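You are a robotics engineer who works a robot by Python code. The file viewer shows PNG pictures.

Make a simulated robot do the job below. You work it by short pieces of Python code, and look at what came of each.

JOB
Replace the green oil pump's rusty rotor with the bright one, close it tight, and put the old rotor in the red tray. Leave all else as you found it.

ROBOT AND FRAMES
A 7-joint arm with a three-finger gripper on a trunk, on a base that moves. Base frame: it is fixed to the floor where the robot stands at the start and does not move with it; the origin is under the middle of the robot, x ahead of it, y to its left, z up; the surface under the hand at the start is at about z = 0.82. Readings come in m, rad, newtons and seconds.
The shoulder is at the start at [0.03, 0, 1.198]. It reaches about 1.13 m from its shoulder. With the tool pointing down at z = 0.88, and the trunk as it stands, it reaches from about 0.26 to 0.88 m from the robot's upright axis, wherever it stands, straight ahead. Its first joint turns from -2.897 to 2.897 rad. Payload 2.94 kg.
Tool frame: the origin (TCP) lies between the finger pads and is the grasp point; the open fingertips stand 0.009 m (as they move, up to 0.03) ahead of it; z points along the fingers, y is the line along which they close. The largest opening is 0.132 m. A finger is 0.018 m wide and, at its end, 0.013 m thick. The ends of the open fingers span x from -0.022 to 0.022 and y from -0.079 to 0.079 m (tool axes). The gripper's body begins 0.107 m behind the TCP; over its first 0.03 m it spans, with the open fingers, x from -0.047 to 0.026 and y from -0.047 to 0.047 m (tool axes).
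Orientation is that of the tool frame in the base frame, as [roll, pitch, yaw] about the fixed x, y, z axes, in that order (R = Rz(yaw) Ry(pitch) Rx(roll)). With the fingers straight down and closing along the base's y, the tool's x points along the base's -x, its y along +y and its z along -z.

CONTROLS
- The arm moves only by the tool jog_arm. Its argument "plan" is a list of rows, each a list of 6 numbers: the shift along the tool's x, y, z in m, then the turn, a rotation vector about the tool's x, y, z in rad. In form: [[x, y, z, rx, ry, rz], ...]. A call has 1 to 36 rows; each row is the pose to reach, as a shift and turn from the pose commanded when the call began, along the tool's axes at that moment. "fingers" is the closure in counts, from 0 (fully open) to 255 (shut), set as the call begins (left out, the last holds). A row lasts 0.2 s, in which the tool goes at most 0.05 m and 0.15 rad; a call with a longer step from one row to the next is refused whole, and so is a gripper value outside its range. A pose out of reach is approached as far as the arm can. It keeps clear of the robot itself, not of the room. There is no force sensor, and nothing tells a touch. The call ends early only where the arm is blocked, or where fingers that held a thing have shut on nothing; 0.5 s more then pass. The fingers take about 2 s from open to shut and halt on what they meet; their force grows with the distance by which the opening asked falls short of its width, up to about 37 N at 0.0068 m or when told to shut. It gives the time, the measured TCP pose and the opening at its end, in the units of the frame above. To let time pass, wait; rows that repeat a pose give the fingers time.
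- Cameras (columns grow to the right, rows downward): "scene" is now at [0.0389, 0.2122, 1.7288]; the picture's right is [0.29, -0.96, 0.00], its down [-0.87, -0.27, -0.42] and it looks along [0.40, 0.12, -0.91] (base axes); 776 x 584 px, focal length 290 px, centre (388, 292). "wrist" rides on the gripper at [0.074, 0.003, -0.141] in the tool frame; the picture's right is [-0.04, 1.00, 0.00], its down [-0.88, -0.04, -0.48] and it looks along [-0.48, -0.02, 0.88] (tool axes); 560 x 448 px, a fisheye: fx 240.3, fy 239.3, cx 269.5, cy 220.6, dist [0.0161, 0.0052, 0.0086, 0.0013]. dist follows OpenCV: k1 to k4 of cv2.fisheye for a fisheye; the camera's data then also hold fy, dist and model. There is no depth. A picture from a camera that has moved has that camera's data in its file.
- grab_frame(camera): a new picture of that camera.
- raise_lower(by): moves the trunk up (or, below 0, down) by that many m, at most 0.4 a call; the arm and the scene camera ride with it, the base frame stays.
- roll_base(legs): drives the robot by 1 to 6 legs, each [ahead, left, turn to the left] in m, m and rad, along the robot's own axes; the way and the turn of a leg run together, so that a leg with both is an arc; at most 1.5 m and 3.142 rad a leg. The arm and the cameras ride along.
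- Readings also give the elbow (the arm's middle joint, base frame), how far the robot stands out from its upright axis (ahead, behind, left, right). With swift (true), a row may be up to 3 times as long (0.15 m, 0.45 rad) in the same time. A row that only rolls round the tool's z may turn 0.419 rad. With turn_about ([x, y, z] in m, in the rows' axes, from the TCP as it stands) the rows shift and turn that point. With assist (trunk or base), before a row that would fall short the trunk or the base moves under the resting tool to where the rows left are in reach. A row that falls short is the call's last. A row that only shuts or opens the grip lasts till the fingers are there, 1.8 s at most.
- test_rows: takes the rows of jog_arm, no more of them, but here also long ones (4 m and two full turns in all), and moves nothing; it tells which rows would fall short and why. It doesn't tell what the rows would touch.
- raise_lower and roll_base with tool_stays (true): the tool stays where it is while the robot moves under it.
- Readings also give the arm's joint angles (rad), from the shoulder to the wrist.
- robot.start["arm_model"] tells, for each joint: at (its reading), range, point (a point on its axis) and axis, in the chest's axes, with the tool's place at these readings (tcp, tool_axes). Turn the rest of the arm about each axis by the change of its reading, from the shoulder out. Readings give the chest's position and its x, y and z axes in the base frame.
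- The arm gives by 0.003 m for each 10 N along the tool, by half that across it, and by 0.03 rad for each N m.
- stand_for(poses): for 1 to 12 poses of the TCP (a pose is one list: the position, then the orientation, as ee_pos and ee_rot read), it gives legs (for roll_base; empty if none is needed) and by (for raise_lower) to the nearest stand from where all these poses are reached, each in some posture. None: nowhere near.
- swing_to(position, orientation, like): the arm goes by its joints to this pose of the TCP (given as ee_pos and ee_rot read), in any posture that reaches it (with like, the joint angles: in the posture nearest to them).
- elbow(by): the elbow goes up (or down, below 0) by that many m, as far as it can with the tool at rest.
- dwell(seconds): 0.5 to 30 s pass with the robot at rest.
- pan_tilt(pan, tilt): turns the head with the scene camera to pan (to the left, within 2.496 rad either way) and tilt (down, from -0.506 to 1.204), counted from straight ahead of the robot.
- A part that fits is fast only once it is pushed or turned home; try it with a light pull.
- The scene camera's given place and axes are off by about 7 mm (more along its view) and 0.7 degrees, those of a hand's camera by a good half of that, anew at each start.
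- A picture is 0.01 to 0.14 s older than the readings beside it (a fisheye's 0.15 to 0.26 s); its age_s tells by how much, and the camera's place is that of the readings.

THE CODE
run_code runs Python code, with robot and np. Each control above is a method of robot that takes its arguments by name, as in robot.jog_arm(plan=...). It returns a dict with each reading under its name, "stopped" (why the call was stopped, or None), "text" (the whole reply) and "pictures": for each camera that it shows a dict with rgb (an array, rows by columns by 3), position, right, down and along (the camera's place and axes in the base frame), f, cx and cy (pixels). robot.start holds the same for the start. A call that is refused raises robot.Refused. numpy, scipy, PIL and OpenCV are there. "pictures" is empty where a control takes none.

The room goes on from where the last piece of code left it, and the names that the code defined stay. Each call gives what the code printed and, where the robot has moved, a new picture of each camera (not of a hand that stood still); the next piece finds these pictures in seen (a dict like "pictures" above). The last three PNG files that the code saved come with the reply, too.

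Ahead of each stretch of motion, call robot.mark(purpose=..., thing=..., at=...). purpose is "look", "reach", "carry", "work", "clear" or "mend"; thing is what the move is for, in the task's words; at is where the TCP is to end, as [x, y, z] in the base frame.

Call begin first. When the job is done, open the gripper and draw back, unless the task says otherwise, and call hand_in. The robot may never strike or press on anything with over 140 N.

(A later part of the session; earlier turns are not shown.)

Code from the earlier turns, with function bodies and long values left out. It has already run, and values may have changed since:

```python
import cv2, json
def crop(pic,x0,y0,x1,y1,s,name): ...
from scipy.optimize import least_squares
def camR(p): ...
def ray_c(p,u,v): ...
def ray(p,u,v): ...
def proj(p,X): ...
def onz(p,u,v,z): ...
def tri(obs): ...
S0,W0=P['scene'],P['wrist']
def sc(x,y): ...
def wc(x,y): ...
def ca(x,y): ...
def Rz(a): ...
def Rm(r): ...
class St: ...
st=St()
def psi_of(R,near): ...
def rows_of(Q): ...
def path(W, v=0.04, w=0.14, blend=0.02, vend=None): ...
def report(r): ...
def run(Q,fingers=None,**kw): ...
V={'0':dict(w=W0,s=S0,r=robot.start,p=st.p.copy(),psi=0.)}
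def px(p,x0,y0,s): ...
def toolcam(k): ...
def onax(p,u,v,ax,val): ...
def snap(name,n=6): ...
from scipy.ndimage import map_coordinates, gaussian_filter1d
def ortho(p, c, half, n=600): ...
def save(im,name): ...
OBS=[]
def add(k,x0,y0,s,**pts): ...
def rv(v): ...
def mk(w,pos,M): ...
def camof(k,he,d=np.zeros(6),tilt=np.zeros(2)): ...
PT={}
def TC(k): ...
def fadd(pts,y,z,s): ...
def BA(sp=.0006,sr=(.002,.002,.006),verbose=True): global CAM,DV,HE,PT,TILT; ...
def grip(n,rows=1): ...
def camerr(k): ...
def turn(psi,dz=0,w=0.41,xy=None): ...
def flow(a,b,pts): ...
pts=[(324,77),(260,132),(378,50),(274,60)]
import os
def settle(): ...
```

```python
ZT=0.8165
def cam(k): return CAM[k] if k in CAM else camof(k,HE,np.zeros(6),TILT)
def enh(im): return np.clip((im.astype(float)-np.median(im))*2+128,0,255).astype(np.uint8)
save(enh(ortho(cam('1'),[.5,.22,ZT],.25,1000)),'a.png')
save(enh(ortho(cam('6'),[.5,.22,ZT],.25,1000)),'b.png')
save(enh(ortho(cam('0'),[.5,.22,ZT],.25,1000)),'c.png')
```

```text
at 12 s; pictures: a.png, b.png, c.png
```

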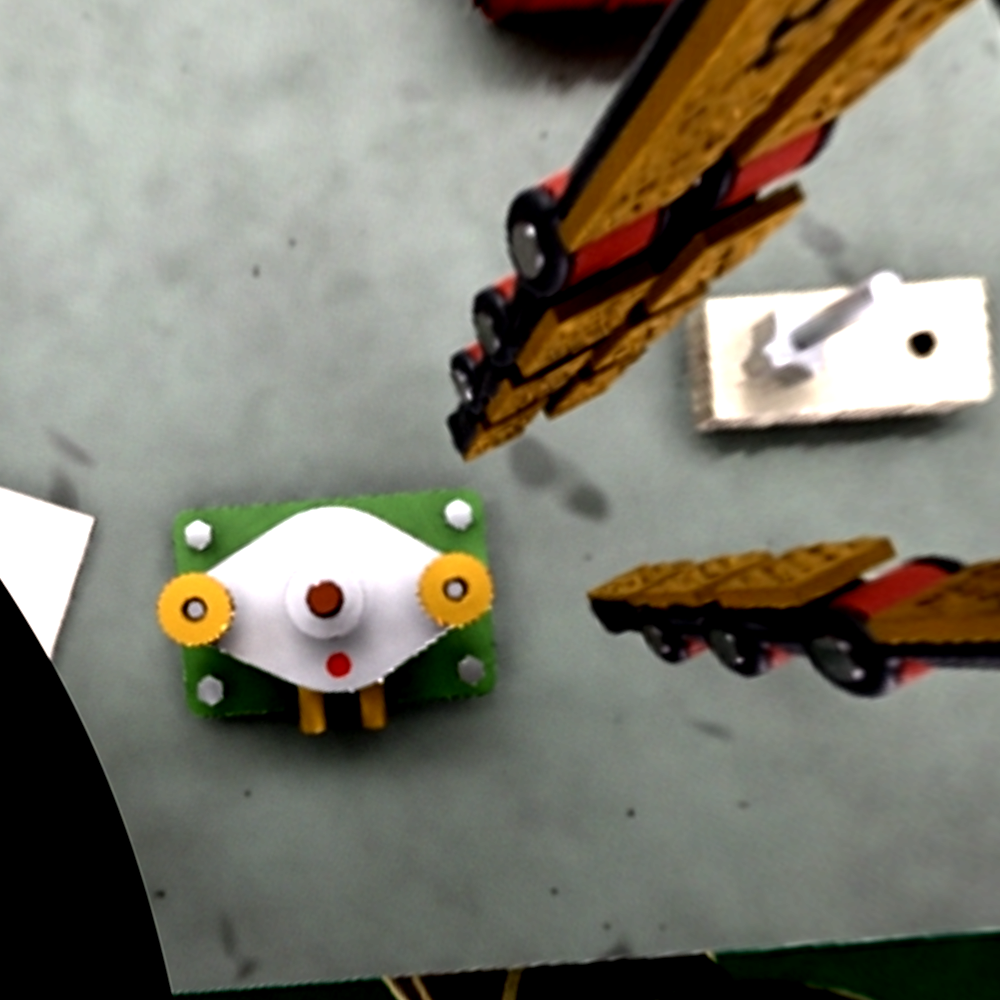

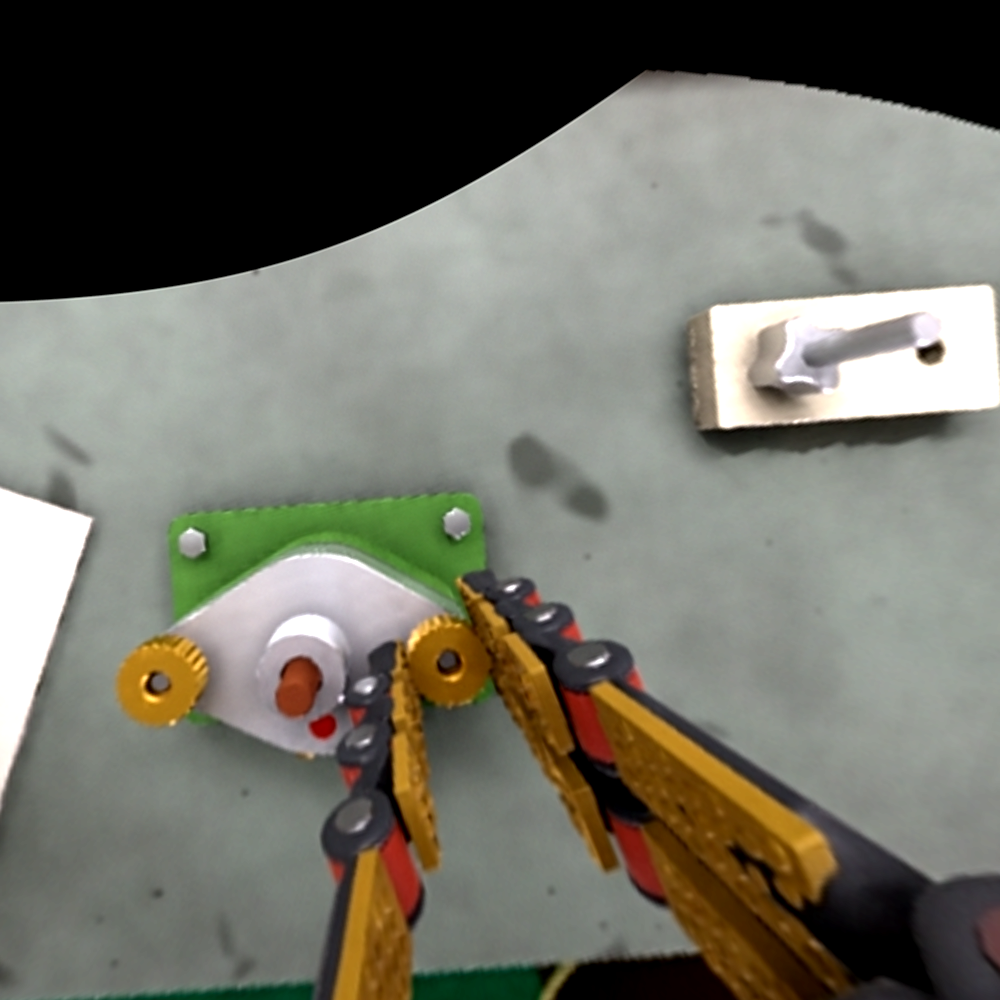

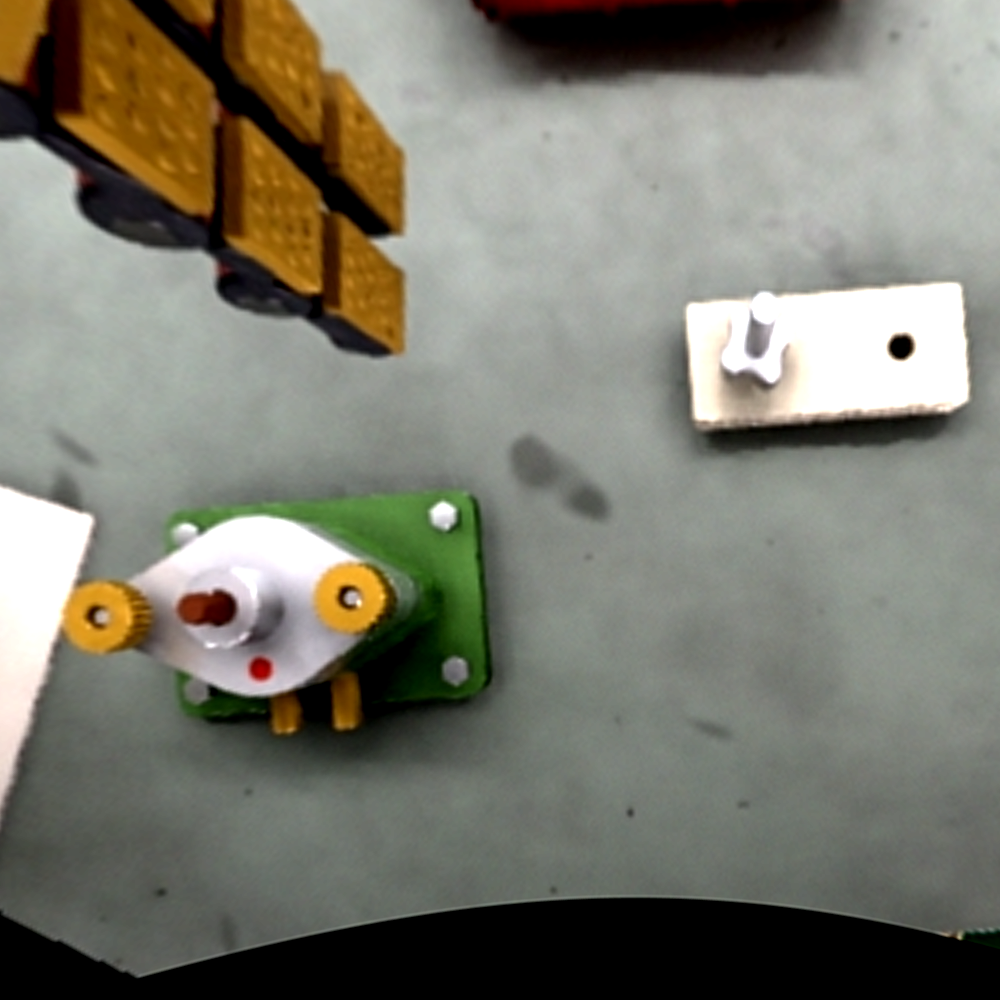

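```python
LM={}
def o2w(u,v,c=(.5,.22),half=.25,n=1000): return np.array([c[0]+half-v*2*half/(n-1),c[1]+half-u*2*half/(n-1)])
RES=.00025
def patch(p,X,h): 
    n=int(round(2*h/RES))+1; return ortho(p,X,(n-1)*RES/2,n).astype(np.float32)
def deflm(n,k,X,h):
    X=np.array(X); LM[n]=dict(t=patch(cam(k),X,h),h=h,k=k); PT.setdefault(n,X); LM[n]['X']=X
for i,(u,v,k,h) in enumerate([(247,793,'1',.005),(631,813,'1',.005),(554,891,'1',.005),(160,892,'0',.005),(588,556,'6',.004),(256,271,'1',.005),(292,242,'1',.005),(710,730,'1',.014),(743,804,'1',.005),(532,461,'6',.017),(587,500,'6',.014),(69,446,'6',.014),(654,185,'6',.005),(770,542,'6',.005),(822,236,'6',.014),(544,135,'1',.005)]):
    deflm('t%d'%i,k,np.r_[o2w(u,v),ZT],h)
for n,k,h in [('card','1',.008),('bFL','1',.009),('bFR','1',.009),('bNL','1',.009),('bNR','1',.009),('hole','0',.009),('kFR','0',.006),('kFL','0',.006),('kNR','0',.006)]: deflm(n,k,PT[n],h)
def match(p,n,s=.004):
    L=LM[n]; X=PT.get(n,L['X']); uv=proj(p,X)[0]
    if not(8<uv[0]<552 and 8<uv[1]<325) or np.hypot(uv[0]-269.5,uv[1]-220.6)>272: return None
    a=patch(p,X,L['h']+s); t=L['t']
    if n[0]=='b': f=lambda x:(x[...,2]+3)/(x[...,1]+3)
    else: f=lambda x:x.mean(2)
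    m=cv2.matchTemplate(cv2.GaussianBlur(f(a),(0,0),2),cv2.GaussianBlur(f(t),(0,0),2),cv2.TM_CCOEFF_NORMED)
    i,j=np.unravel_index(m.argmax(),m.shape); N=m.shape[0]
    if min(i,j)==0 or max(i,j)==N-1 or m[i,j]<(0.8 if n[0]=='t' else .93): return None
    b=a[i:i+len(t),j:j+len(t)]
    if n[0]=='t' and (f(b).std()/f(b).mean()>2.2*f(t).std()/f(t).mean() or abs(b[...,0].mean()/b[...,1].mean()-t[...,0].mean()/t[...,1].mean())>.05): return None
    di=.5*(m[i-1,j]-m[i+1,j])/(m[i-1,j]-2*m[i,j]+m[i+1,j]); dj=.5*(m[i,j-1]-m[i,j+1])/(m[i,j-1]-2*m[i,j]+m[i,j+1])
    return proj(p,X-np.array([i+di-(N-1)/2,j+dj-(N-1)/2,0])*RES)[0]
def locate(k,addobs=False,sr=(.004,.004,.03)):
    d=DV.get(k,np.zeros(6)).copy()
    for it in range(2):
        p=camof(k,HE,d,TILT); M={n:match(p,n,.006 if it==0 else .002) for n in LM}; M={n:u for n,u in M.items() if u is not None}
        X=np.array([PT.get(n,LM[n]['X']) for n in M]);U=np.array(list(M.values()))
        s=least_squares(lambda d:np.r_[((proj(camof(k,HE,d,TILT),X)-U)/.2).ravel(),d[:3]/.004,d[3:]/np.array(sr)],d,x_scale=.001,loss='soft_l1',f_scale=1.5); d=s.x
    CAM[k]=camof(k,HE,d,TILT); DV[k]=d; e=np.linalg.norm(proj(CAM[k],X)-U,axis=1)
    print(k,'hand off aim mm',np.round(d[:3]*1000,2),'rot',d[3:],'n',len(M),'med px %.2f'%np.median(e),'z %.4f'%(V[k]['p'][2]+d[2]))
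    if addobs:
        for (n,u),ee in zip(M.items(),e):
            if ee<1.0:
                OBS[:]=[o for o in OBS if (o[0],o[1])!=(k,n)]; OBS.append((k,n,*u))
    return d
for k in V: locate(k,True)
add('6',170,90,5,shaft=(161,547),boss=(183,507),dot=(207,616))
V['6']['sp']=np.array([.0006,.0006,.002])
BA()
```

```text
0 hand off aim mm [-0.94 -0.49 -0.04] rot [ 0.0014 -0.0042  0.0013] n 19 med px 0.25 z 1.0266
1 hand off aim mm [-0.22  0.02 -0.56] rot [0.0016 0.0004 0.0034] n 20 med px 0.09 z 0.9874
2 hand off aim mm [-0.12 -0.97  2.18] rot [-0.0005  0.0038  0.0165] n 21 med px 0.32 z 0.9442
3 hand off aim mm [0.68 0.41 4.44] rot [-0.0005  0.002  -0.0027] n 19 med px 0.34 z 0.9169
4 hand off aim mm [ 0.14 -0.28  1.49] rot [-0.0027  0.0019 -0.0024] n 17 med px 0.39 z 0.9140
5 hand off aim mm [-0.99 -0.13  1.42] rot [ 0.0028 -0.0005 -0.1016] n 15 med px 0.16 z 0.9144
6 hand off aim mm [-0.   -0.93 -0.55] rot [ 0.003  -0.0001  0.0008] n 16 med px 0.35 z 0.9150
HE [-0.0013 -0.0013 -0.0026  0.0012  0.0058 -0.0019] sd [0.0004 0.0004 0.0007 0.001  0.0011 0.0034] tilt [ 0.0005 -0.0002] [0.0013 0.0014] cost 123.95210219545012
0 [-0.     -0.0002 -0.0007 -0.0016  0.0002 -0.0002] rms px 0.17
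1 [-0.0004  0.0005 -0.0016 -0.0005 -0.0003  0.0008] rms px 0.17
2 [-0.0003 -0.0008  0.0011  0.0007  0.0007  0.0149] rms px 0.11
3 [ 0.0005  0.0008  0.0034 -0.0005 -0.0003 -0.0036] rms px 0.10
4 [ 0.0001 -0.      0.0007 -0.0014  0.0002 -0.0035] rms px 0.11
5 [-0.0007 -0.0003  0.0003  0.0025 -0.0003 -0.1048] rms px 0.10
6 [ 0.     -0.0003 -0.0011  0.0011 -0.0003  0.0006] rms px 0.11
bFL [0.4813 0.3674 0.8317] [0.0006 0.0007 0.0015]
bFR [0.4905 0.2441 0.8308] [0.0004 0.0004 0.0014]
bNL [0.4072 0.3609 0.8323] [0.0008 0.0007 0.0017]
bNR [0.4165 0.2379 0.8308] [0.0005 0.0005 0.0014]
boss [0.4485 0.306  0.8963] [0.0005 0.0004 0.0012]
card [0.4915 0.421  0.8193] [0.0008 0.001  0.0016]
dot [0.4229 0.3009 0.8798] [0.0006 0.0005 0.0012]
hole [0.5708 0.0244 0.8333] [0.0009 0.0011 0.0015]
kFL [0.5915 0.1268 0.833 ] [0.0007 0.0007 0.0014]
kFR [ 0.6015 -0.0032  0.8339] [0.0011 0.0012 0.0015]
kNL [0.5349 0.123  0.8356] [0.0006 0.0007 0.0015]
kNR [ 0.5463 -0.0069  0.8337] [0.001  0.0013 0.0015]
newtop [0.5657 0.095  0.8939] [0.0007 0.0008 0.0012]
nutL [0.4445 0.355  0.8951] [0.0007 0.0006 0.0012]
nutR [0.4522 0.2569 0.895 ] [0.0004 0.0004 0.0011]
shaft [0.4484 0.3059 0.9114] [0.0005 0.0004 0.0011]
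t0 [0.3542 0.3465 0.8167] [0.001  0.0007 0.0015]
t1 [0.3435 0.155  0.8161] [0.0008 0.0008 0.0014]
t10 [0.4999 0.176  0.8156] [0.0004 0.0005 0.0015]
t11 [0.5264 0.4336 0.8173] [0.0008 0.0011 0.0016]
t12 [0.6571 0.143  0.816 ] [0.001  0.0008 0.0015]
t13 [0.4789 0.0845 0.8159] [0.0006 0.0008 0.0015]
t14 [0.6349 0.0528 0.8096] [0.0015 0.0023 0.0027]
t15 [0.6832 0.1971 0.8158] [0.001  0.0008 0.0016]
t2 [0.3052 0.194  0.8169] [0.0011 0.0009 0.0016]
t3 [0.3038 0.3906 0.8165] [0.0014 0.001  0.0016]
t4 [0.4718 0.1756 0.8161] [0.0004 0.0005 0.0014]
t5 [0.6144 0.3415 0.8169] [0.001  0.0008 0.002 ]
t6 [0.629  0.3235 0.8166] [0.0011 0.0008 0.002 ]
t7 [0.3847 0.1149 0.815 ] [0.0007 0.0009 0.0015]
t8 [0.3479 0.0986 0.8159] [0.0008 0.001  0.0015]
t9 [0.5192 0.2035 0.8157] [0.0004 0.0005 0.0015]
at 12 s; pictures: none, as the robot has not moved
```

```python
del LM['t14']; OBS[:]=[o for o in OBS if o[1]!='t14']
def zoom(k,x0,y0,x1,y1,s,c='w',g=1): return np.clip(cv2.resize(V[k][c]['rgb'][y0:y1,x0:x1],None,fx=s,fy=s,interpolation=cv2.INTER_CUBIC)*float(g),0,255).astype(np.uint8)
save(np.hstack([zoom(k,247,178,297,230,10,g=1.5) for k in '456']),'a.png')
def circ(p,c,r,f,sign,dr=.002,angs=None,show=False):
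    # fit a level circle's edge; f maps rgb to a scalar, sign is that of its outward gradient
    c=np.array(c,float); img=f(p['rgb'].astype(float)); angs=np.radians(np.arange(0,360,4)) if angs is None else np.array(angs)
    for it in range(3):
        rr=np.linspace(r-dr,r+dr,41); E=[];Wt=[]
        for a in angs:
            X=c+np.outer(rr,[np.cos(a),np.sin(a),0]); uv=proj(p,X); 
            E.append(uv)
        E=np.array(E); v=map_coordinates(img,[E[...,1],E[...,0]],order=3); gr=gaussian_filter1d(v,2,axis=1,order=1,mode='nearest'); gr=abs(gr) if sign==0 else gr*sign
        i=gr.argmax(1); ok=(i>0)&(i<40); wt=gr.max(1); wt=np.clip(wt/np.median(wt[ok]),0,1)*ok
        XY=c[:2]+rr[i][:,None]*np.c_[np.cos(angs),np.sin(angs)]
        s=least_squares(lambda q:wt*(np.linalg.norm(XY-q[:2],axis=1)-q[2])/.00015,np.r_[c[:2],r],loss='cauchy',x_scale=.001); c[:2]=s.x[:2]; r=s.x[2]; dr=max(dr*.7,.001)
    return c,r
gold=lambda a:(a[...,0]-a[...,2])/(a.sum(-1)+30); lum=lambda a:a.mean(-1); red=lambda a:(a[...,0]-a[...,1])/(a.sum(-1)+30)
for k in '456':
    print(k,flow(V['4']['w']['rgb'],V[k]['w']['rgb'],[(272,194),(272,213),(262,206)]).ravel())
    print(V[k]['w']['rgb'][182:227,270:274,0].mean(1).astype(int))
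for k in '12345': print(k,circ(cam(k),PT['nutL'],.014,gold,-1),circ(cam(k),PT['boss'],.0148,lum,0))
```

```text
4 [0. 0. 0. 0. 0. 0.]
[102 104 115 133 140 143 140 129 109 101  98  97  96  94  94  94  91  75  55  52  61  62  62  62  63  62  37  32  76 127 129  96  81  80  80  80  79
  78  77  78  82  78  76  76  76]
5 [152.9327  75.8538  -0.2035 -25.6144 130.3271 102.6361]
[ 43  45  62  92  98  99  97  95  97 100 103 105 107 109 112 113 113 105  91  83  88  89  88  89  91  88  47  18  34  71 107 131 137 137 137 138 138
 138 136 128 114 105 102 101 100]
6 [ 0.0805  0.3683 13.0001 12.022   0.8007  0.3255]
[106 107 113 126 133 136 137 130 110 102 100  99  99  98  98  98  95  82  66  58  56  56  56  57  55  46  52  63 100 142 141 103  87  86  86  86  85
  84  83  85  83  62  56  56  56]
1 (array([0.4448, 0.3545, 0.8951]), np.float64(0.0144055919001144)) (array([0.4484, 0.3061, 0.8963]), np.float64(0.014246521433601122))
2 (array([0.4453, 0.354 , 0.8951]), np.float64(0.014516772703010742)) (array([0.4477, 0.3061, 0.8963]), np.float64(0.014796179988419098))
3 (array([0.445 , 0.3545, 0.8951]), np.float64(0.013811151244050362)) (array([0.4477, 0.306 , 0.8963]), np.float64(0.014860907986545383))
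4 (array([0.4454, 0.3539, 0.8951]), np.float64(0.014375624887864927)) (array([0.448 , 0.3059, 0.8963]), np.float64(0.01462047083675443))
5 (array([0.445 , 0.3545, 0.8951]), np.float64(0.014266932610190422)) (array([0.4485, 0.3056, 0.8963]), np.float64(0.014586397418422726))
at 12 s; pictures: a.png
```

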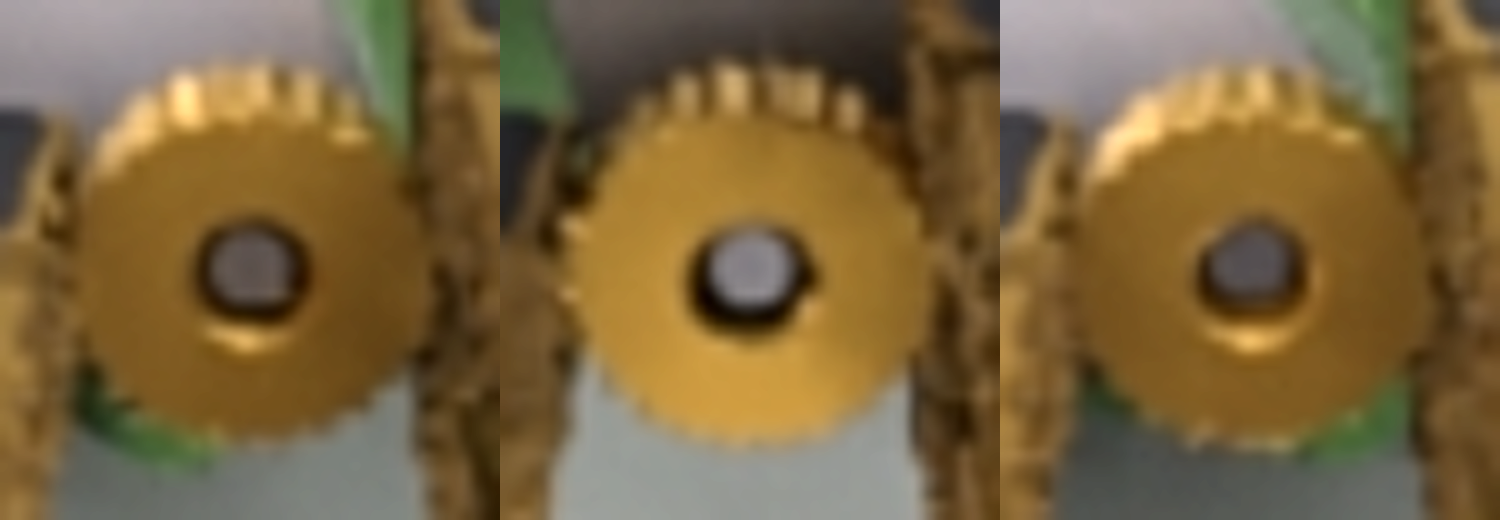

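```python
def rewind(xy,z,psi,zup=0.9305,f=181):
    s=np.sign(psi-st.psi); a=np.r_[st.p,st.psi]; z0=st.p[2]
    Q=[a,[*xy,(z0+zup)/2,st.psi+s*.14],[*xy,zup,st.psi+s*.28]]
    p0,p1=st.psi+s*.28,psi-s*.26; n=int(np.ceil(abs(p1-p0)/.41))
    Q+=[[*xy,zup,p] for p in np.linspace(p0,p1,n+1)[1:]]
    Q+=[[*xy,z+(zup-z)*.45,psi-s*.12],[*xy,z+(zup-z)*.1,psi-s*.02],[*xy,z,psi]]
    return run(Q,fingers=f)
def gripturn(psi,dz,f=255,**k):
    return run(np.vstack([np.r_[st.p,st.psi],turn(psi,dz,**k)]),fingers=f)
NR=np.array([0.4524,0.2571])
robot.mark(purpose='reach',thing="oil pump's right nut",at=[*NR,0.914])
rewind(NR,0.914,-2.40)
robot.mark(purpose='work',thing="oil pump's right nut",at=[*NR,0.9176])
gripturn(3.50,.0036); settle(); snap('7',4); locate('7');
save(np.hstack([zoom(k,247,178,297,230,10,g=1.5) for k in '467']),'a.png')
```

```text
t 17.0 pos [0.4529 0.258  0.9133] psi -2.404 err mm [ 0.5  0.9 -0.7] dpsi -0.004 tilt [-0.0017  0.0033] grip 0.0379 q7 2.937 stopped None
t 21.5 pos [0.4518 0.2578 0.9156] psi 3.496 err mm [-0.6  0.7 -2. ] dpsi -0.004 tilt [-0.0007  0.0047] grip 0.0269 q7 -2.958 stopped None
7 hand off aim mm [-0.96 -0.48 -2.37] rot [ 0.001   0.0009 -0.0049] n 15 med px 0.10 z 0.9152
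at 22 s; pictures: scene, wrist, a.png
```

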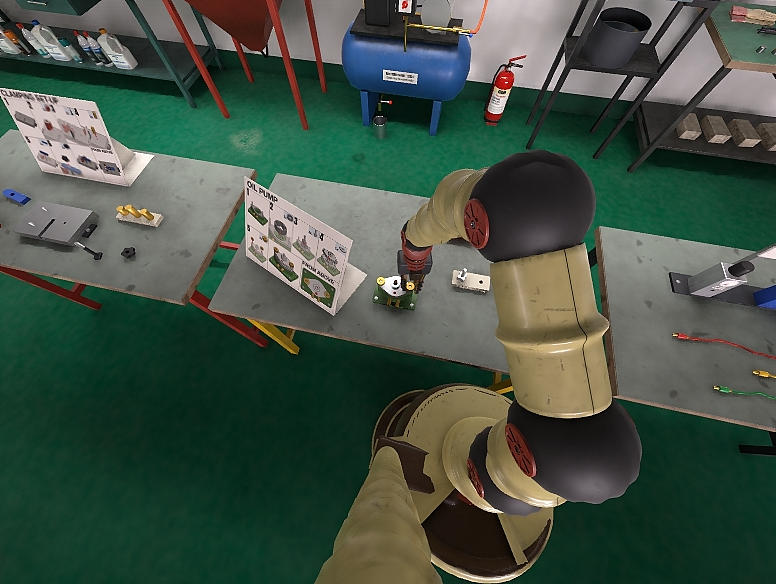

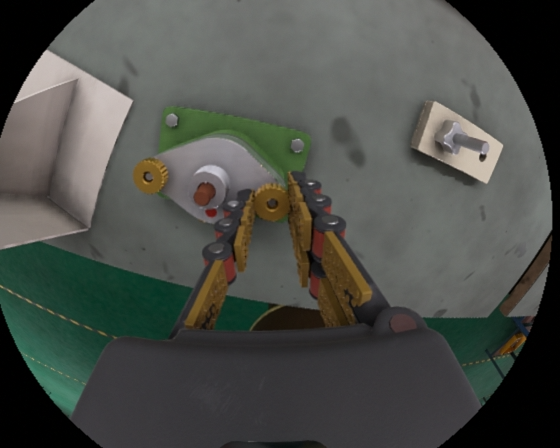

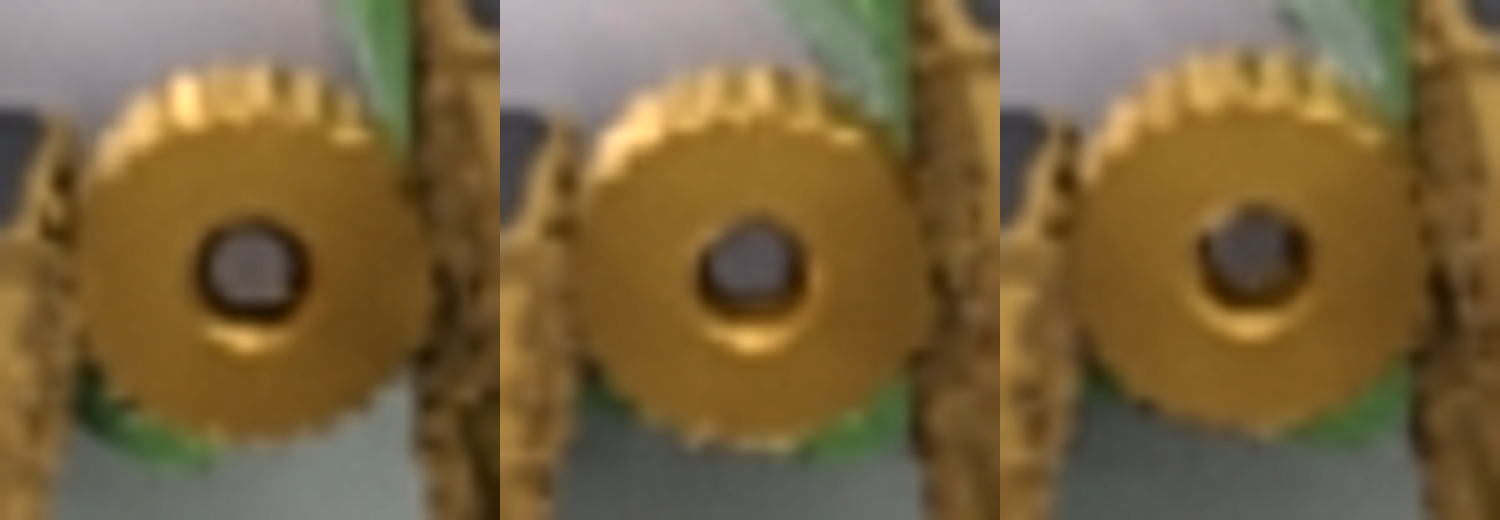

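```python
robot.mark(purpose='reach',thing="oil pump's right nut",at=[*NR,0.9153])
rewind(NR,0.9153,-2.40,zup=.932); snap('8',4); locate('8')
robot.mark(purpose='work',thing="oil pump's right nut",at=[*NR,0.9189])
gripturn(3.50,.0036); settle(); snap('9',4); locate('9');
save(np.hstack([zoom(k,247,178,297,230,10,g=1.5) for k in '789']),'a.png'); print(st.last['text'])
```

```text
t 26.9 pos [0.4512 0.2574 0.9171] psi -2.403 err mm [-1.2  0.3  1.8] dpsi -0.003 tilt [-0.0003 -0.0011] grip 0.0378 q7 2.944 stopped None
8 hand off aim mm [-0.34 -0.51  0.52] rot [-0.001   0.0005 -0.0021] n 18 med px 0.11 z 0.9158
t 31.3 pos [0.4521 0.2567 0.9175] psi 3.496 err mm [-0.3 -0.4 -1.4] dpsi -0.004 tilt [0.0003 0.005 ] grip 0.0268 q7 -2.962 stopped None
9 hand off aim mm [-0.42 -0.31 -2.38] rot [0.0016 0.001  0.0012] n 15 med px 0.09 z 0.9165
time: 31.8
ee_pos: [0.4522, 0.2567, 0.9175]
ee_rot: [-3.138, -0.002, 0.36]
grip_width: 0.0268
joint angles: [-0.545, 0.22, 0.67, 1.74, 0.009, 0.504, -2.965]
elbow: [0.2415, 0.1297, 1.5285]
trunk travel left (down, up): [-0.262, 0.278]
robot x, y, heading: [0.0008, 0.0002, -0.002]
stands out: [0.546, 0.27, 0.319, 0.27]
chest position: [0.0061, 0.0044, 1.2012]
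chest axes: [[1.0, 0.0, -0.0046], [0.0, 1.0, -0.0038], [0.0046, 0.0038, 1.0]]
head pan, tilt: [0.3, 1.129]
at 32 s; pictures: scene, wrist, a.png
```

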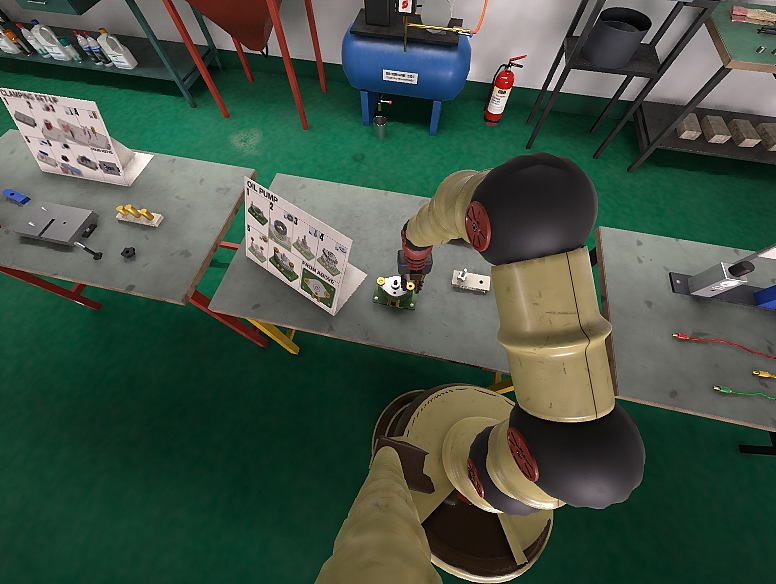

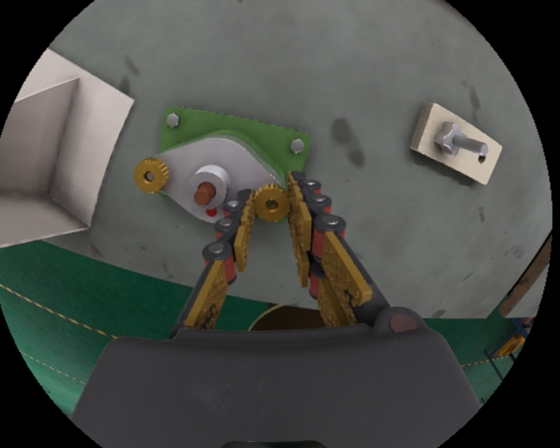

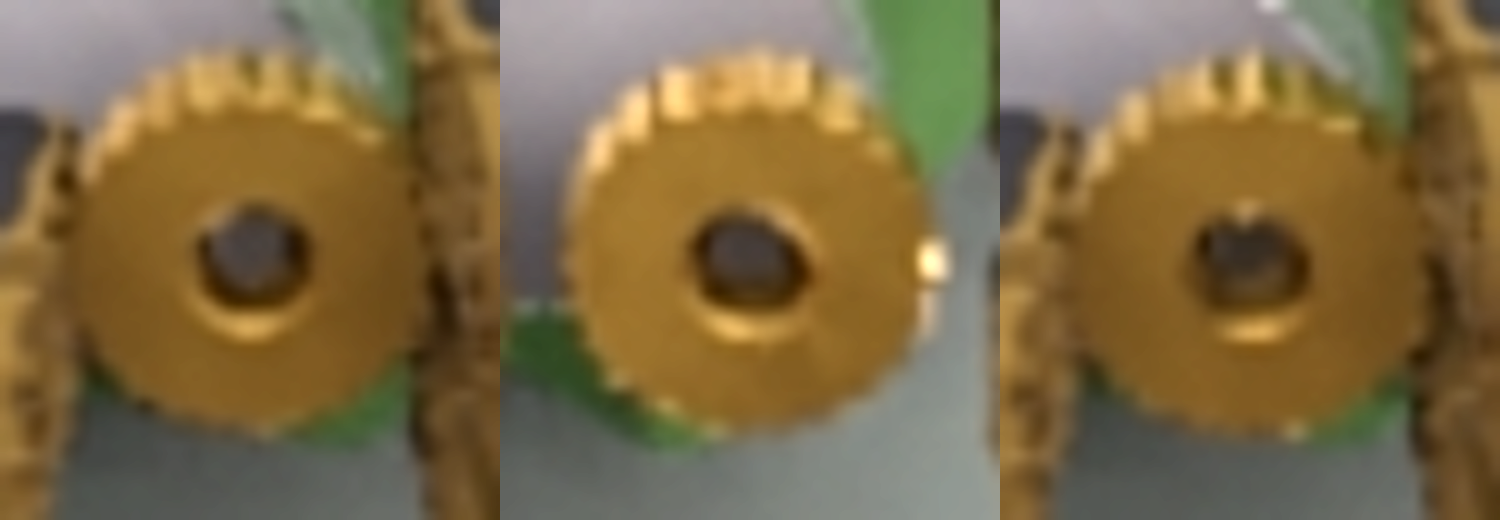

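```python
NR=np.array([0.4528,0.2576])
robot.mark(purpose='reach',thing="oil pump's right nut",at=[*NR,0.9162])
rewind(NR,0.9162,-2.40,zup=.932)
robot.mark(purpose='work',thing="oil pump's right nut",at=[*NR,0.9198])
gripturn(3.50,.0036); settle(); snap('10',4); locate('10');
save(np.hstack([zoom(k,247,178,297,230,10,g=1.5) for k in ['7','9','10']]),'a.png')
```

```text
t 36.7 pos [0.4523 0.2592 0.9172] psi -2.403 err mm [-0.5  1.6  1. ] dpsi -0.003 tilt [0.0004 0.0025] grip 0.0379 q7 2.946 stopped None
t 41.2 pos [0.4532 0.2579 0.9192] psi 3.500 err mm [ 0.4  0.3 -0.6] dpsi -0.000 tilt [ 0.0006 -0.0015] grip 0.0264 q7 -2.957 stopped None
10 hand off aim mm [-0.37 -0.53 -1.48] rot [-0.0017  0.0001 -0.0001] n 15 med px 0.08 z 0.9183
at 42 s; pictures: scene, wrist, a.png
```

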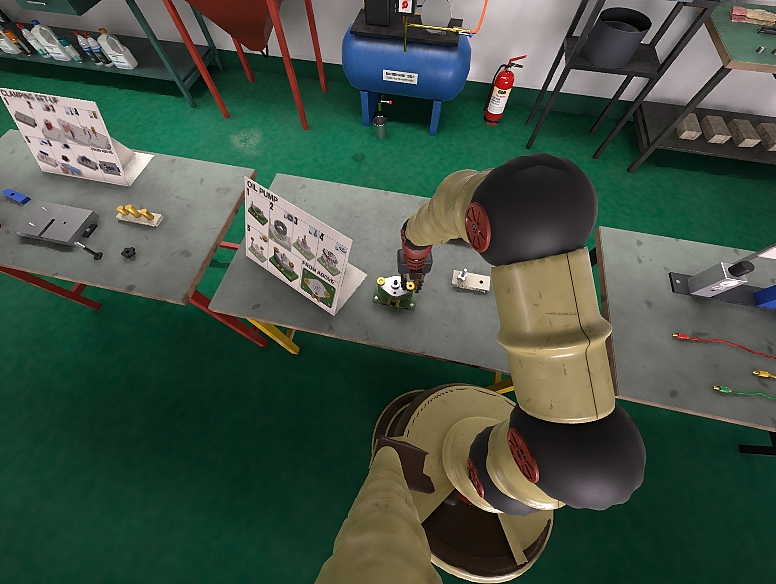

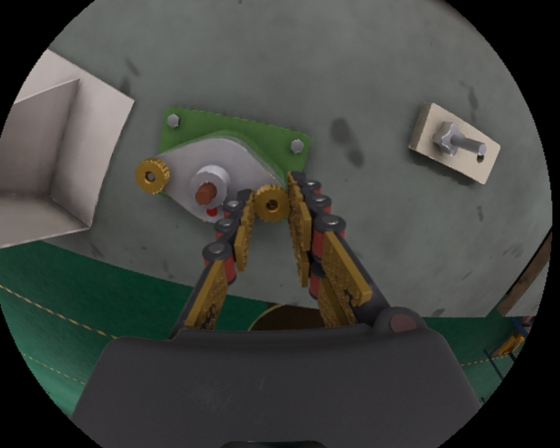

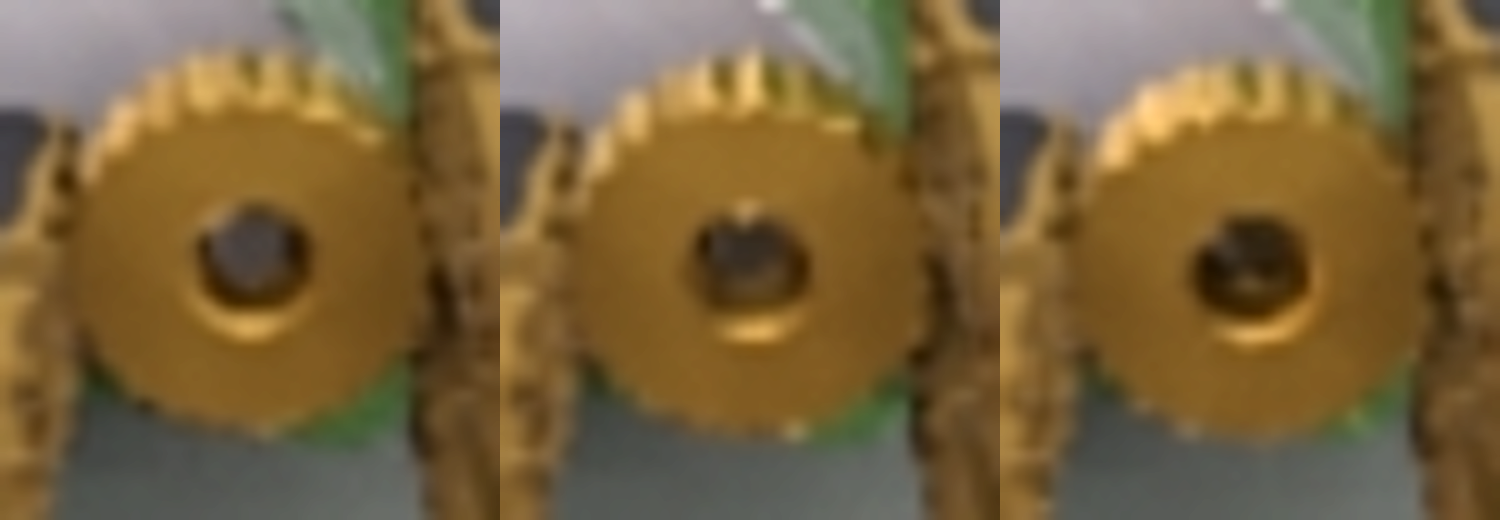

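```python
robot.mark(purpose='work',thing="oil pump's right nut",at=[*NR,0.9228])
run([[*NR,0.9228,3.5]]); settle(); snap('11',4); locate('11');
```

```text
t 42.2 pos [0.4532 0.2579 0.9192] psi 3.498 err mm [ 0.4  0.3 -3.6] dpsi -0.002 tilt [ 0.0006 -0.0015] grip 0.0264 q7 -2.955 stopped None
11 hand off aim mm [-0.29 -0.55 -4.45] rot [-0.0017  0.0007 -0.0018] n 15 med px 0.09 z 0.9183
at 43 s; pictures: scene, wrist
```

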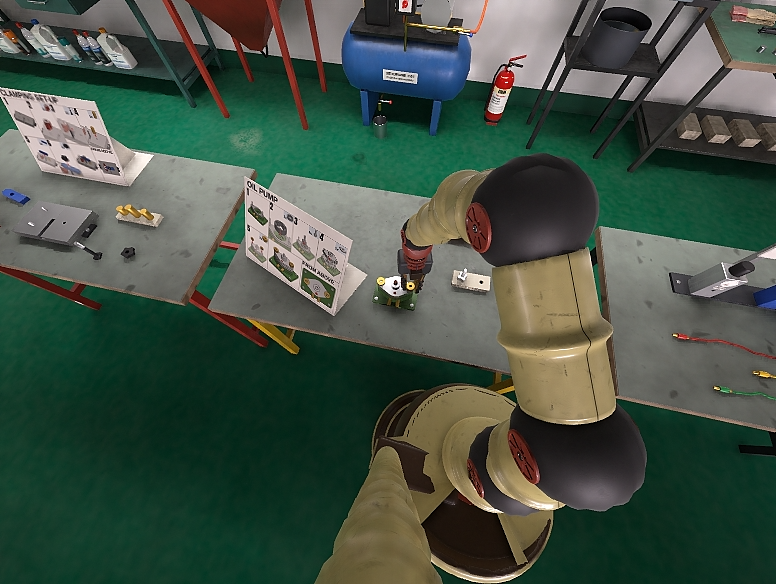

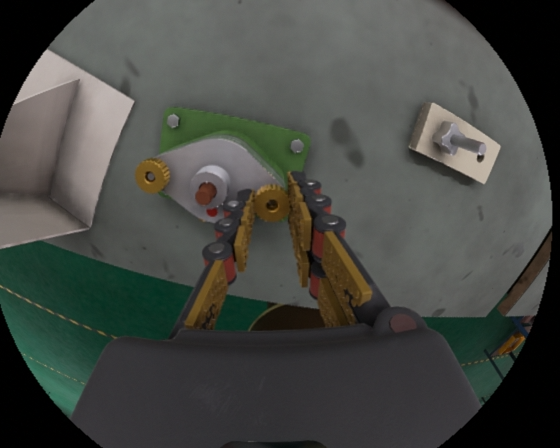

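```python
robot.mark(purpose='reach',thing="oil pump's right nut",at=[*NR,0.9178])
rewind(NR,0.9178,-2.40,zup=.932)
robot.mark(purpose='work',thing="oil pump's right nut",at=[*NR,0.9223])
gripturn(3.50,.0045); settle(); snap('12',4); locate('12');
save(np.hstack([zoom(k,247,178,297,230,10,g=1.5) for k in ['9','10','12']]),'a.png')
save(np.hstack([zoom(k,385,265,430,315,14,c='s') for k in ['6','12']]),'b.png')
```

```text
t 47.4 pos [0.452  0.2588 0.9174] psi -2.401 err mm [-0.8  1.2 -0.4] dpsi -0.001 tilt [ 0.0011 -0.0012] grip 0.038 q7 2.946 stopped None
t 51.9 pos [0.4532 0.2577 0.9227] psi 3.498 err mm [0.4 0.1 0.4] dpsi -0.002 tilt [0.004  0.0008] grip 0.0265 q7 -2.948 stopped None
12 hand off aim mm [-0.19 -1.22  0.62] rot [-0.0011 -0.0039 -0.0036] n 16 med px 0.13 z 0.9229
at 52 s; pictures: scene, wrist, a.png, b.png
```

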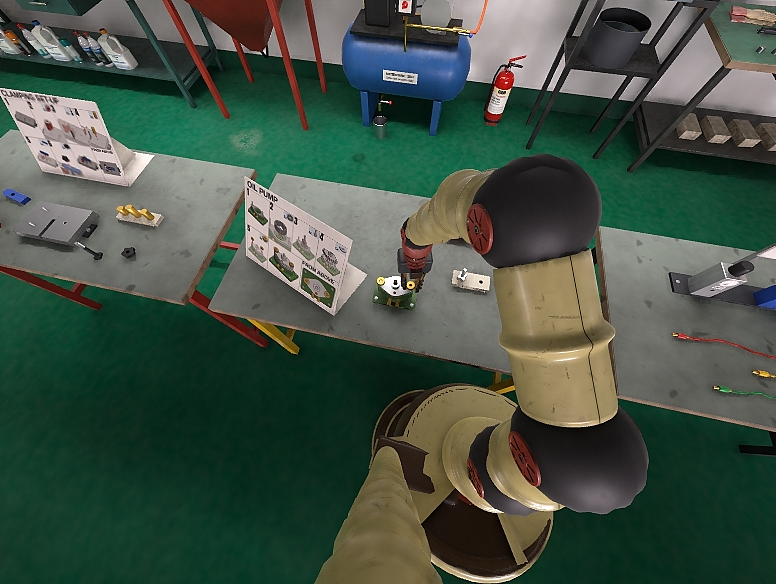

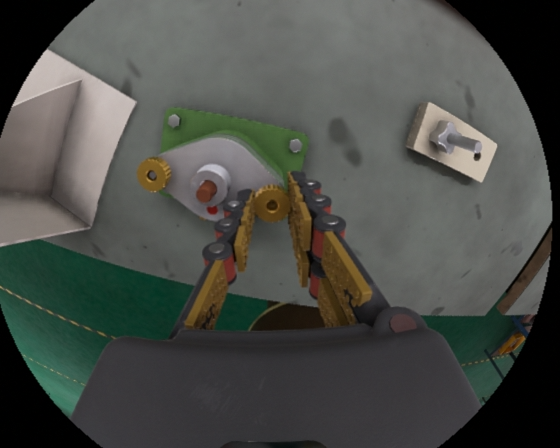

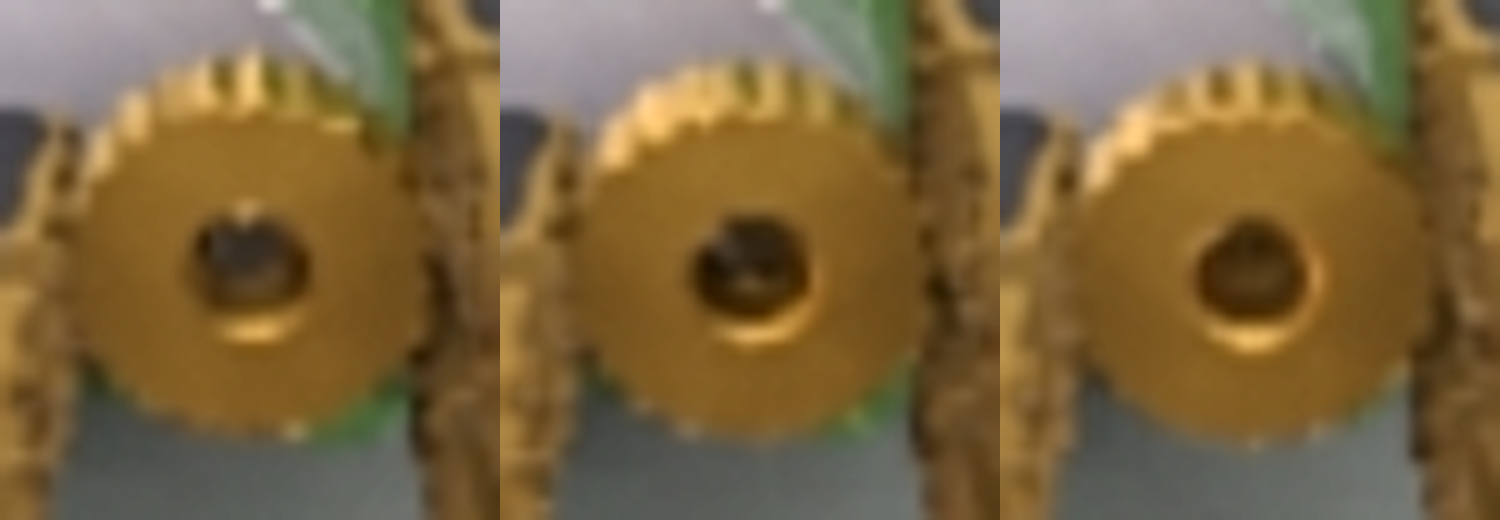

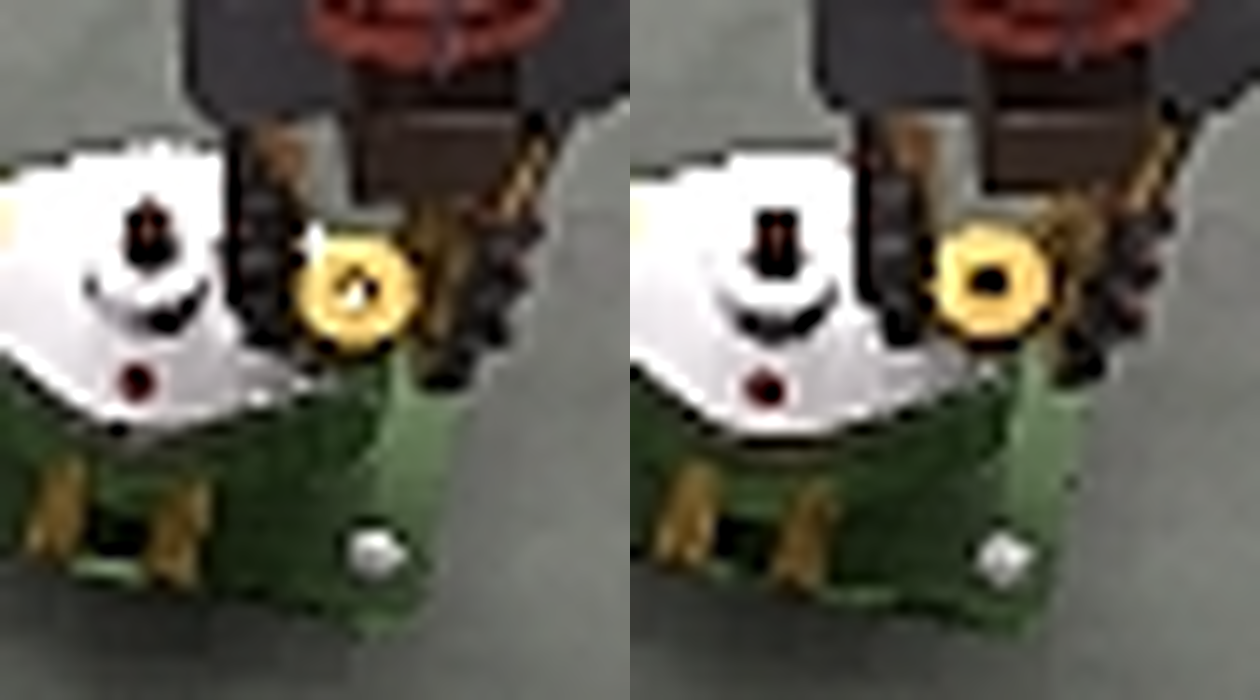

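```python
PR=np.array([0.43,0.17])
robot.mark(purpose='carry',thing="oil pump's right nut",at=[*PR,0.8495])
run(path([[*NR,0.946,3.40],[*PR,0.925,2.6],[*PR,0.8495,2.1]],blend=.012)); settle(); snap('13',4); locate('13')
crop(V['13']['w'],170,100,370,280,5,'a.png')
# card edge and scene-camera fit
w2a=px(CAM['2'],0,0,6)
B=onz(*w2a(472,912),.819); F=PT['card']; e=(F-B); e[2]=0; e/=np.linalg.norm(e); nrm=np.array([-e[1],e[0],0]); print(B,F,e)
for uv in[(250,860),(20,802)]:
    d=ray(*w2a(*uv)); o=CAM['2']['position']; print('edge',o+d*((B-o)@nrm)/(d@nrm))
so={'nutL':sc(142,702),'nutR':sc(349,741),'dot':sc(240,785),'bNL':sc(110,822),'bNR':sc(360,871),'bFR':sc(388,738),'hole':sc(847,709),'card':sc(50,662),'newtop':sc(736,626)}
f=lambda d:np.r_[((proj(mk(S0,S0['position']+d[:3],rv(d[3:])@camR(S0)),np.array([PT[n] for n in so]))-np.array([q[1:] for q in so.values()]))/.3).ravel(),d[:3]/.007,d[3:]/.012]
s=least_squares(f,np.zeros(6)); SD=s.x; print(SD,s.cost)
def scam(k): p=V[k]['s']; return mk(p,p['position']+SD[:3],rv(SD[3:])@camR(p))
Sc=scam('0'); d=ray(Sc,*ca(855,522)); o=Sc['position']; print('top',o+d*((B-o)@nrm)/(d@nrm),[onz(Sc,*ca(855,522),z) for z in(1.05,1.08,1.11)])
s6=px(scam('6'),335,190,8)
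for uv in[(503,485),(508,590),(770,480),(782,575)]: print('body',onz(*s6(*uv),0.915+.17)-V['6']['p'])
s1=px(scam('1'),365,190,8)
for uv in[(203,385),(208,430),(245,465)]: print('camera',np.linalg.norm((onz(*s1(*uv),0.988+.16)-V['1']['p'])[:2]))
```

```text
t 55.3 pos [0.4306 0.1706 0.8499] psi 2.099 err mm [0.6 0.6 0.4] dpsi -0.001 tilt [ 0.0005 -0.002 ] grip 0.0265 q7 -1.688 stopped None
13 hand off aim mm [-0.09 -2.06  0.39] rot [0.0004 0.0001 0.0013] n 14 med px 0.38 z 0.8499
[0.3086 0.481  0.819 ] [0.4915 0.421  0.8193] [ 0.9502 -0.3116  0.    ]
edge [0.3602 0.4641 0.9165]
edge [0.3904 0.4542 0.9722]
[-0.0079 -0.0035  0.0112 -0.0029  0.0002 -0.0136] 6.708215550085303
top [0.4521 0.4339 1.08  ] [array([0.4713, 0.4442, 1.05  ]), array([0.4521, 0.4339, 1.08  ]), array([0.433 , 0.4237, 1.11  ])]
body [-0.003   0.0476  0.1694]
body [-0.0416  0.0352  0.1694]
body [ 0.0243 -0.0374  0.1694]
body [-0.0106 -0.0494  0.1694]
camera 0.09440926365972811
camera 0.09594410788520064
camera 0.08982252867041883
at 56 s; pictures: scene, wrist, a.png
```

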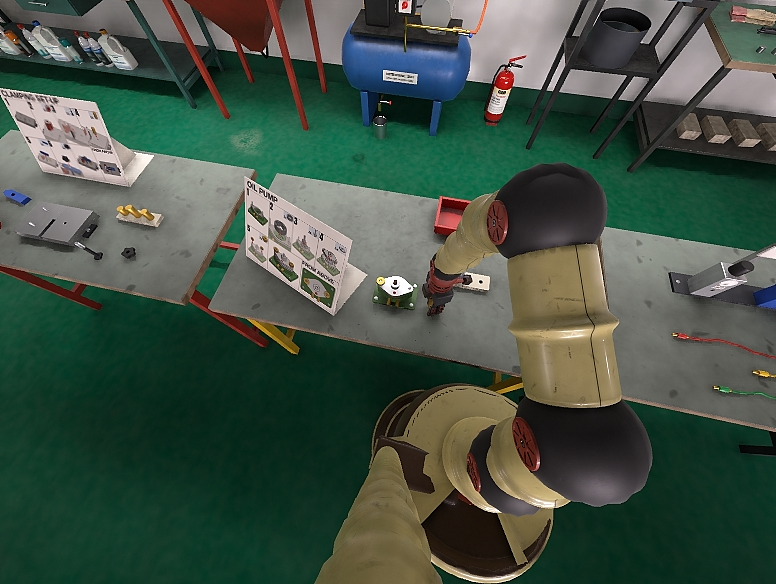

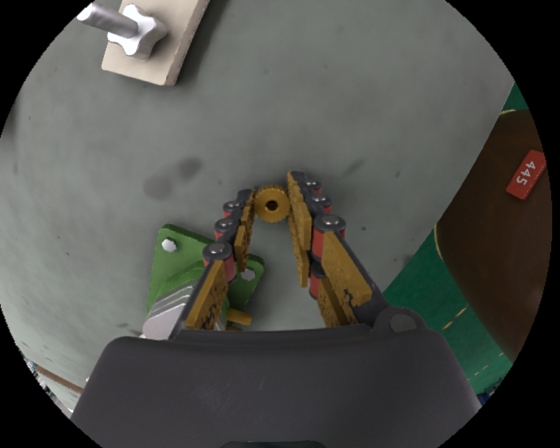

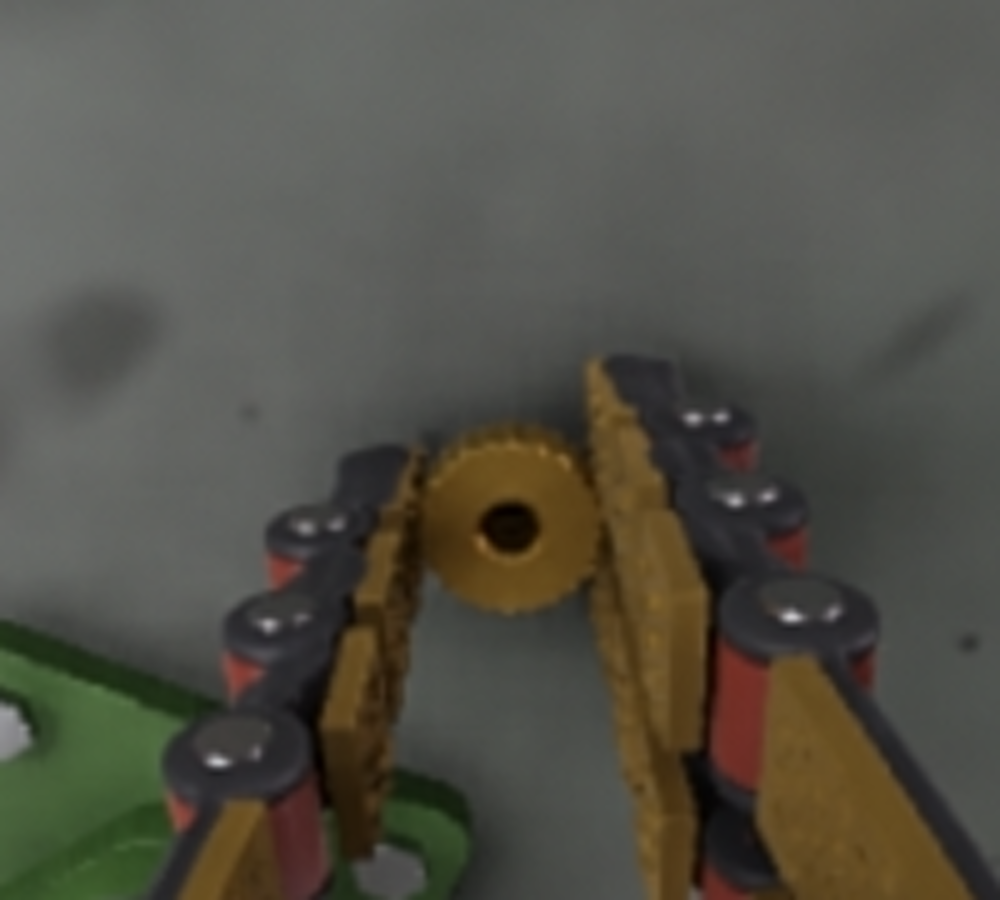

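```python
NL=np.array([0.4452,0.3552])
robot.mark(purpose='clear',thing="oil pump's right nut",at=[*PR,0.8495])
grip(178); snap('14',3)
robot.mark(purpose='reach',thing="oil pump's left nut",at=[*NL,0.9128])
run(path([[*PR,0.885,1.85],[0.435,0.20,0.962,1.0],[*NL,0.960,-0.70],[*NL,0.931,-0.95]],blend=.015,vend=.001)); settle(); snap('15',4)
for k in['8','10','13','15']:
    locate(k,True); V[k]['sp']=np.array([.0006,.0006,.002 if k=='10' else .0007])
print(circ(cam('15'),PT['nutL'],.014,gold,-1))
crop(V['15']['w'],170,100,400,330,4.5,'a.png'); crop(V['15']['s'],310,190,460,330,7,'b.png');crop(V['14']['w'],170,100,370,280,5,'c.png')
```

```text
t 56.7 pos [0.4308 0.1708 0.8491] psi 2.103 err mm [ 0.8  0.8 -0.4] dpsi 0.003 tilt [0.0002 0.0048] grip 0.0401 q7 -1.717 stopped None
t 61.9 pos [0.4452 0.3555 0.9323] psi -0.954 err mm [0.  0.3 1.3] dpsi -0.004 tilt [-0.0002  0.0048] grip 0.0401 q7 1.649 stopped None
8 hand off aim mm [-0.34 -0.51  0.52] rot [-0.001   0.0005 -0.0021] n 18 med px 0.11 z 0.9158
10 hand off aim mm [-0.36 -0.53 -1.48] rot [-0.0017  0.0001 -0.0002] n 15 med px 0.07 z 0.9183
13 hand off aim mm [-0.09 -2.06  0.39] rot [0.0004 0.0001 0.0013] n 14 med px 0.38 z 0.8499
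15 hand off aim mm [ 0.12 -1.29  1.33] rot [ 0.0087 -0.     -0.0019] n 12 med px 0.19 z 0.9323
(array([0.4447, 0.3553, 0.8951]), np.float64(0.013956132977576731))
at 62 s; pictures: scene, wrist, a.png, b.png, c.png
```

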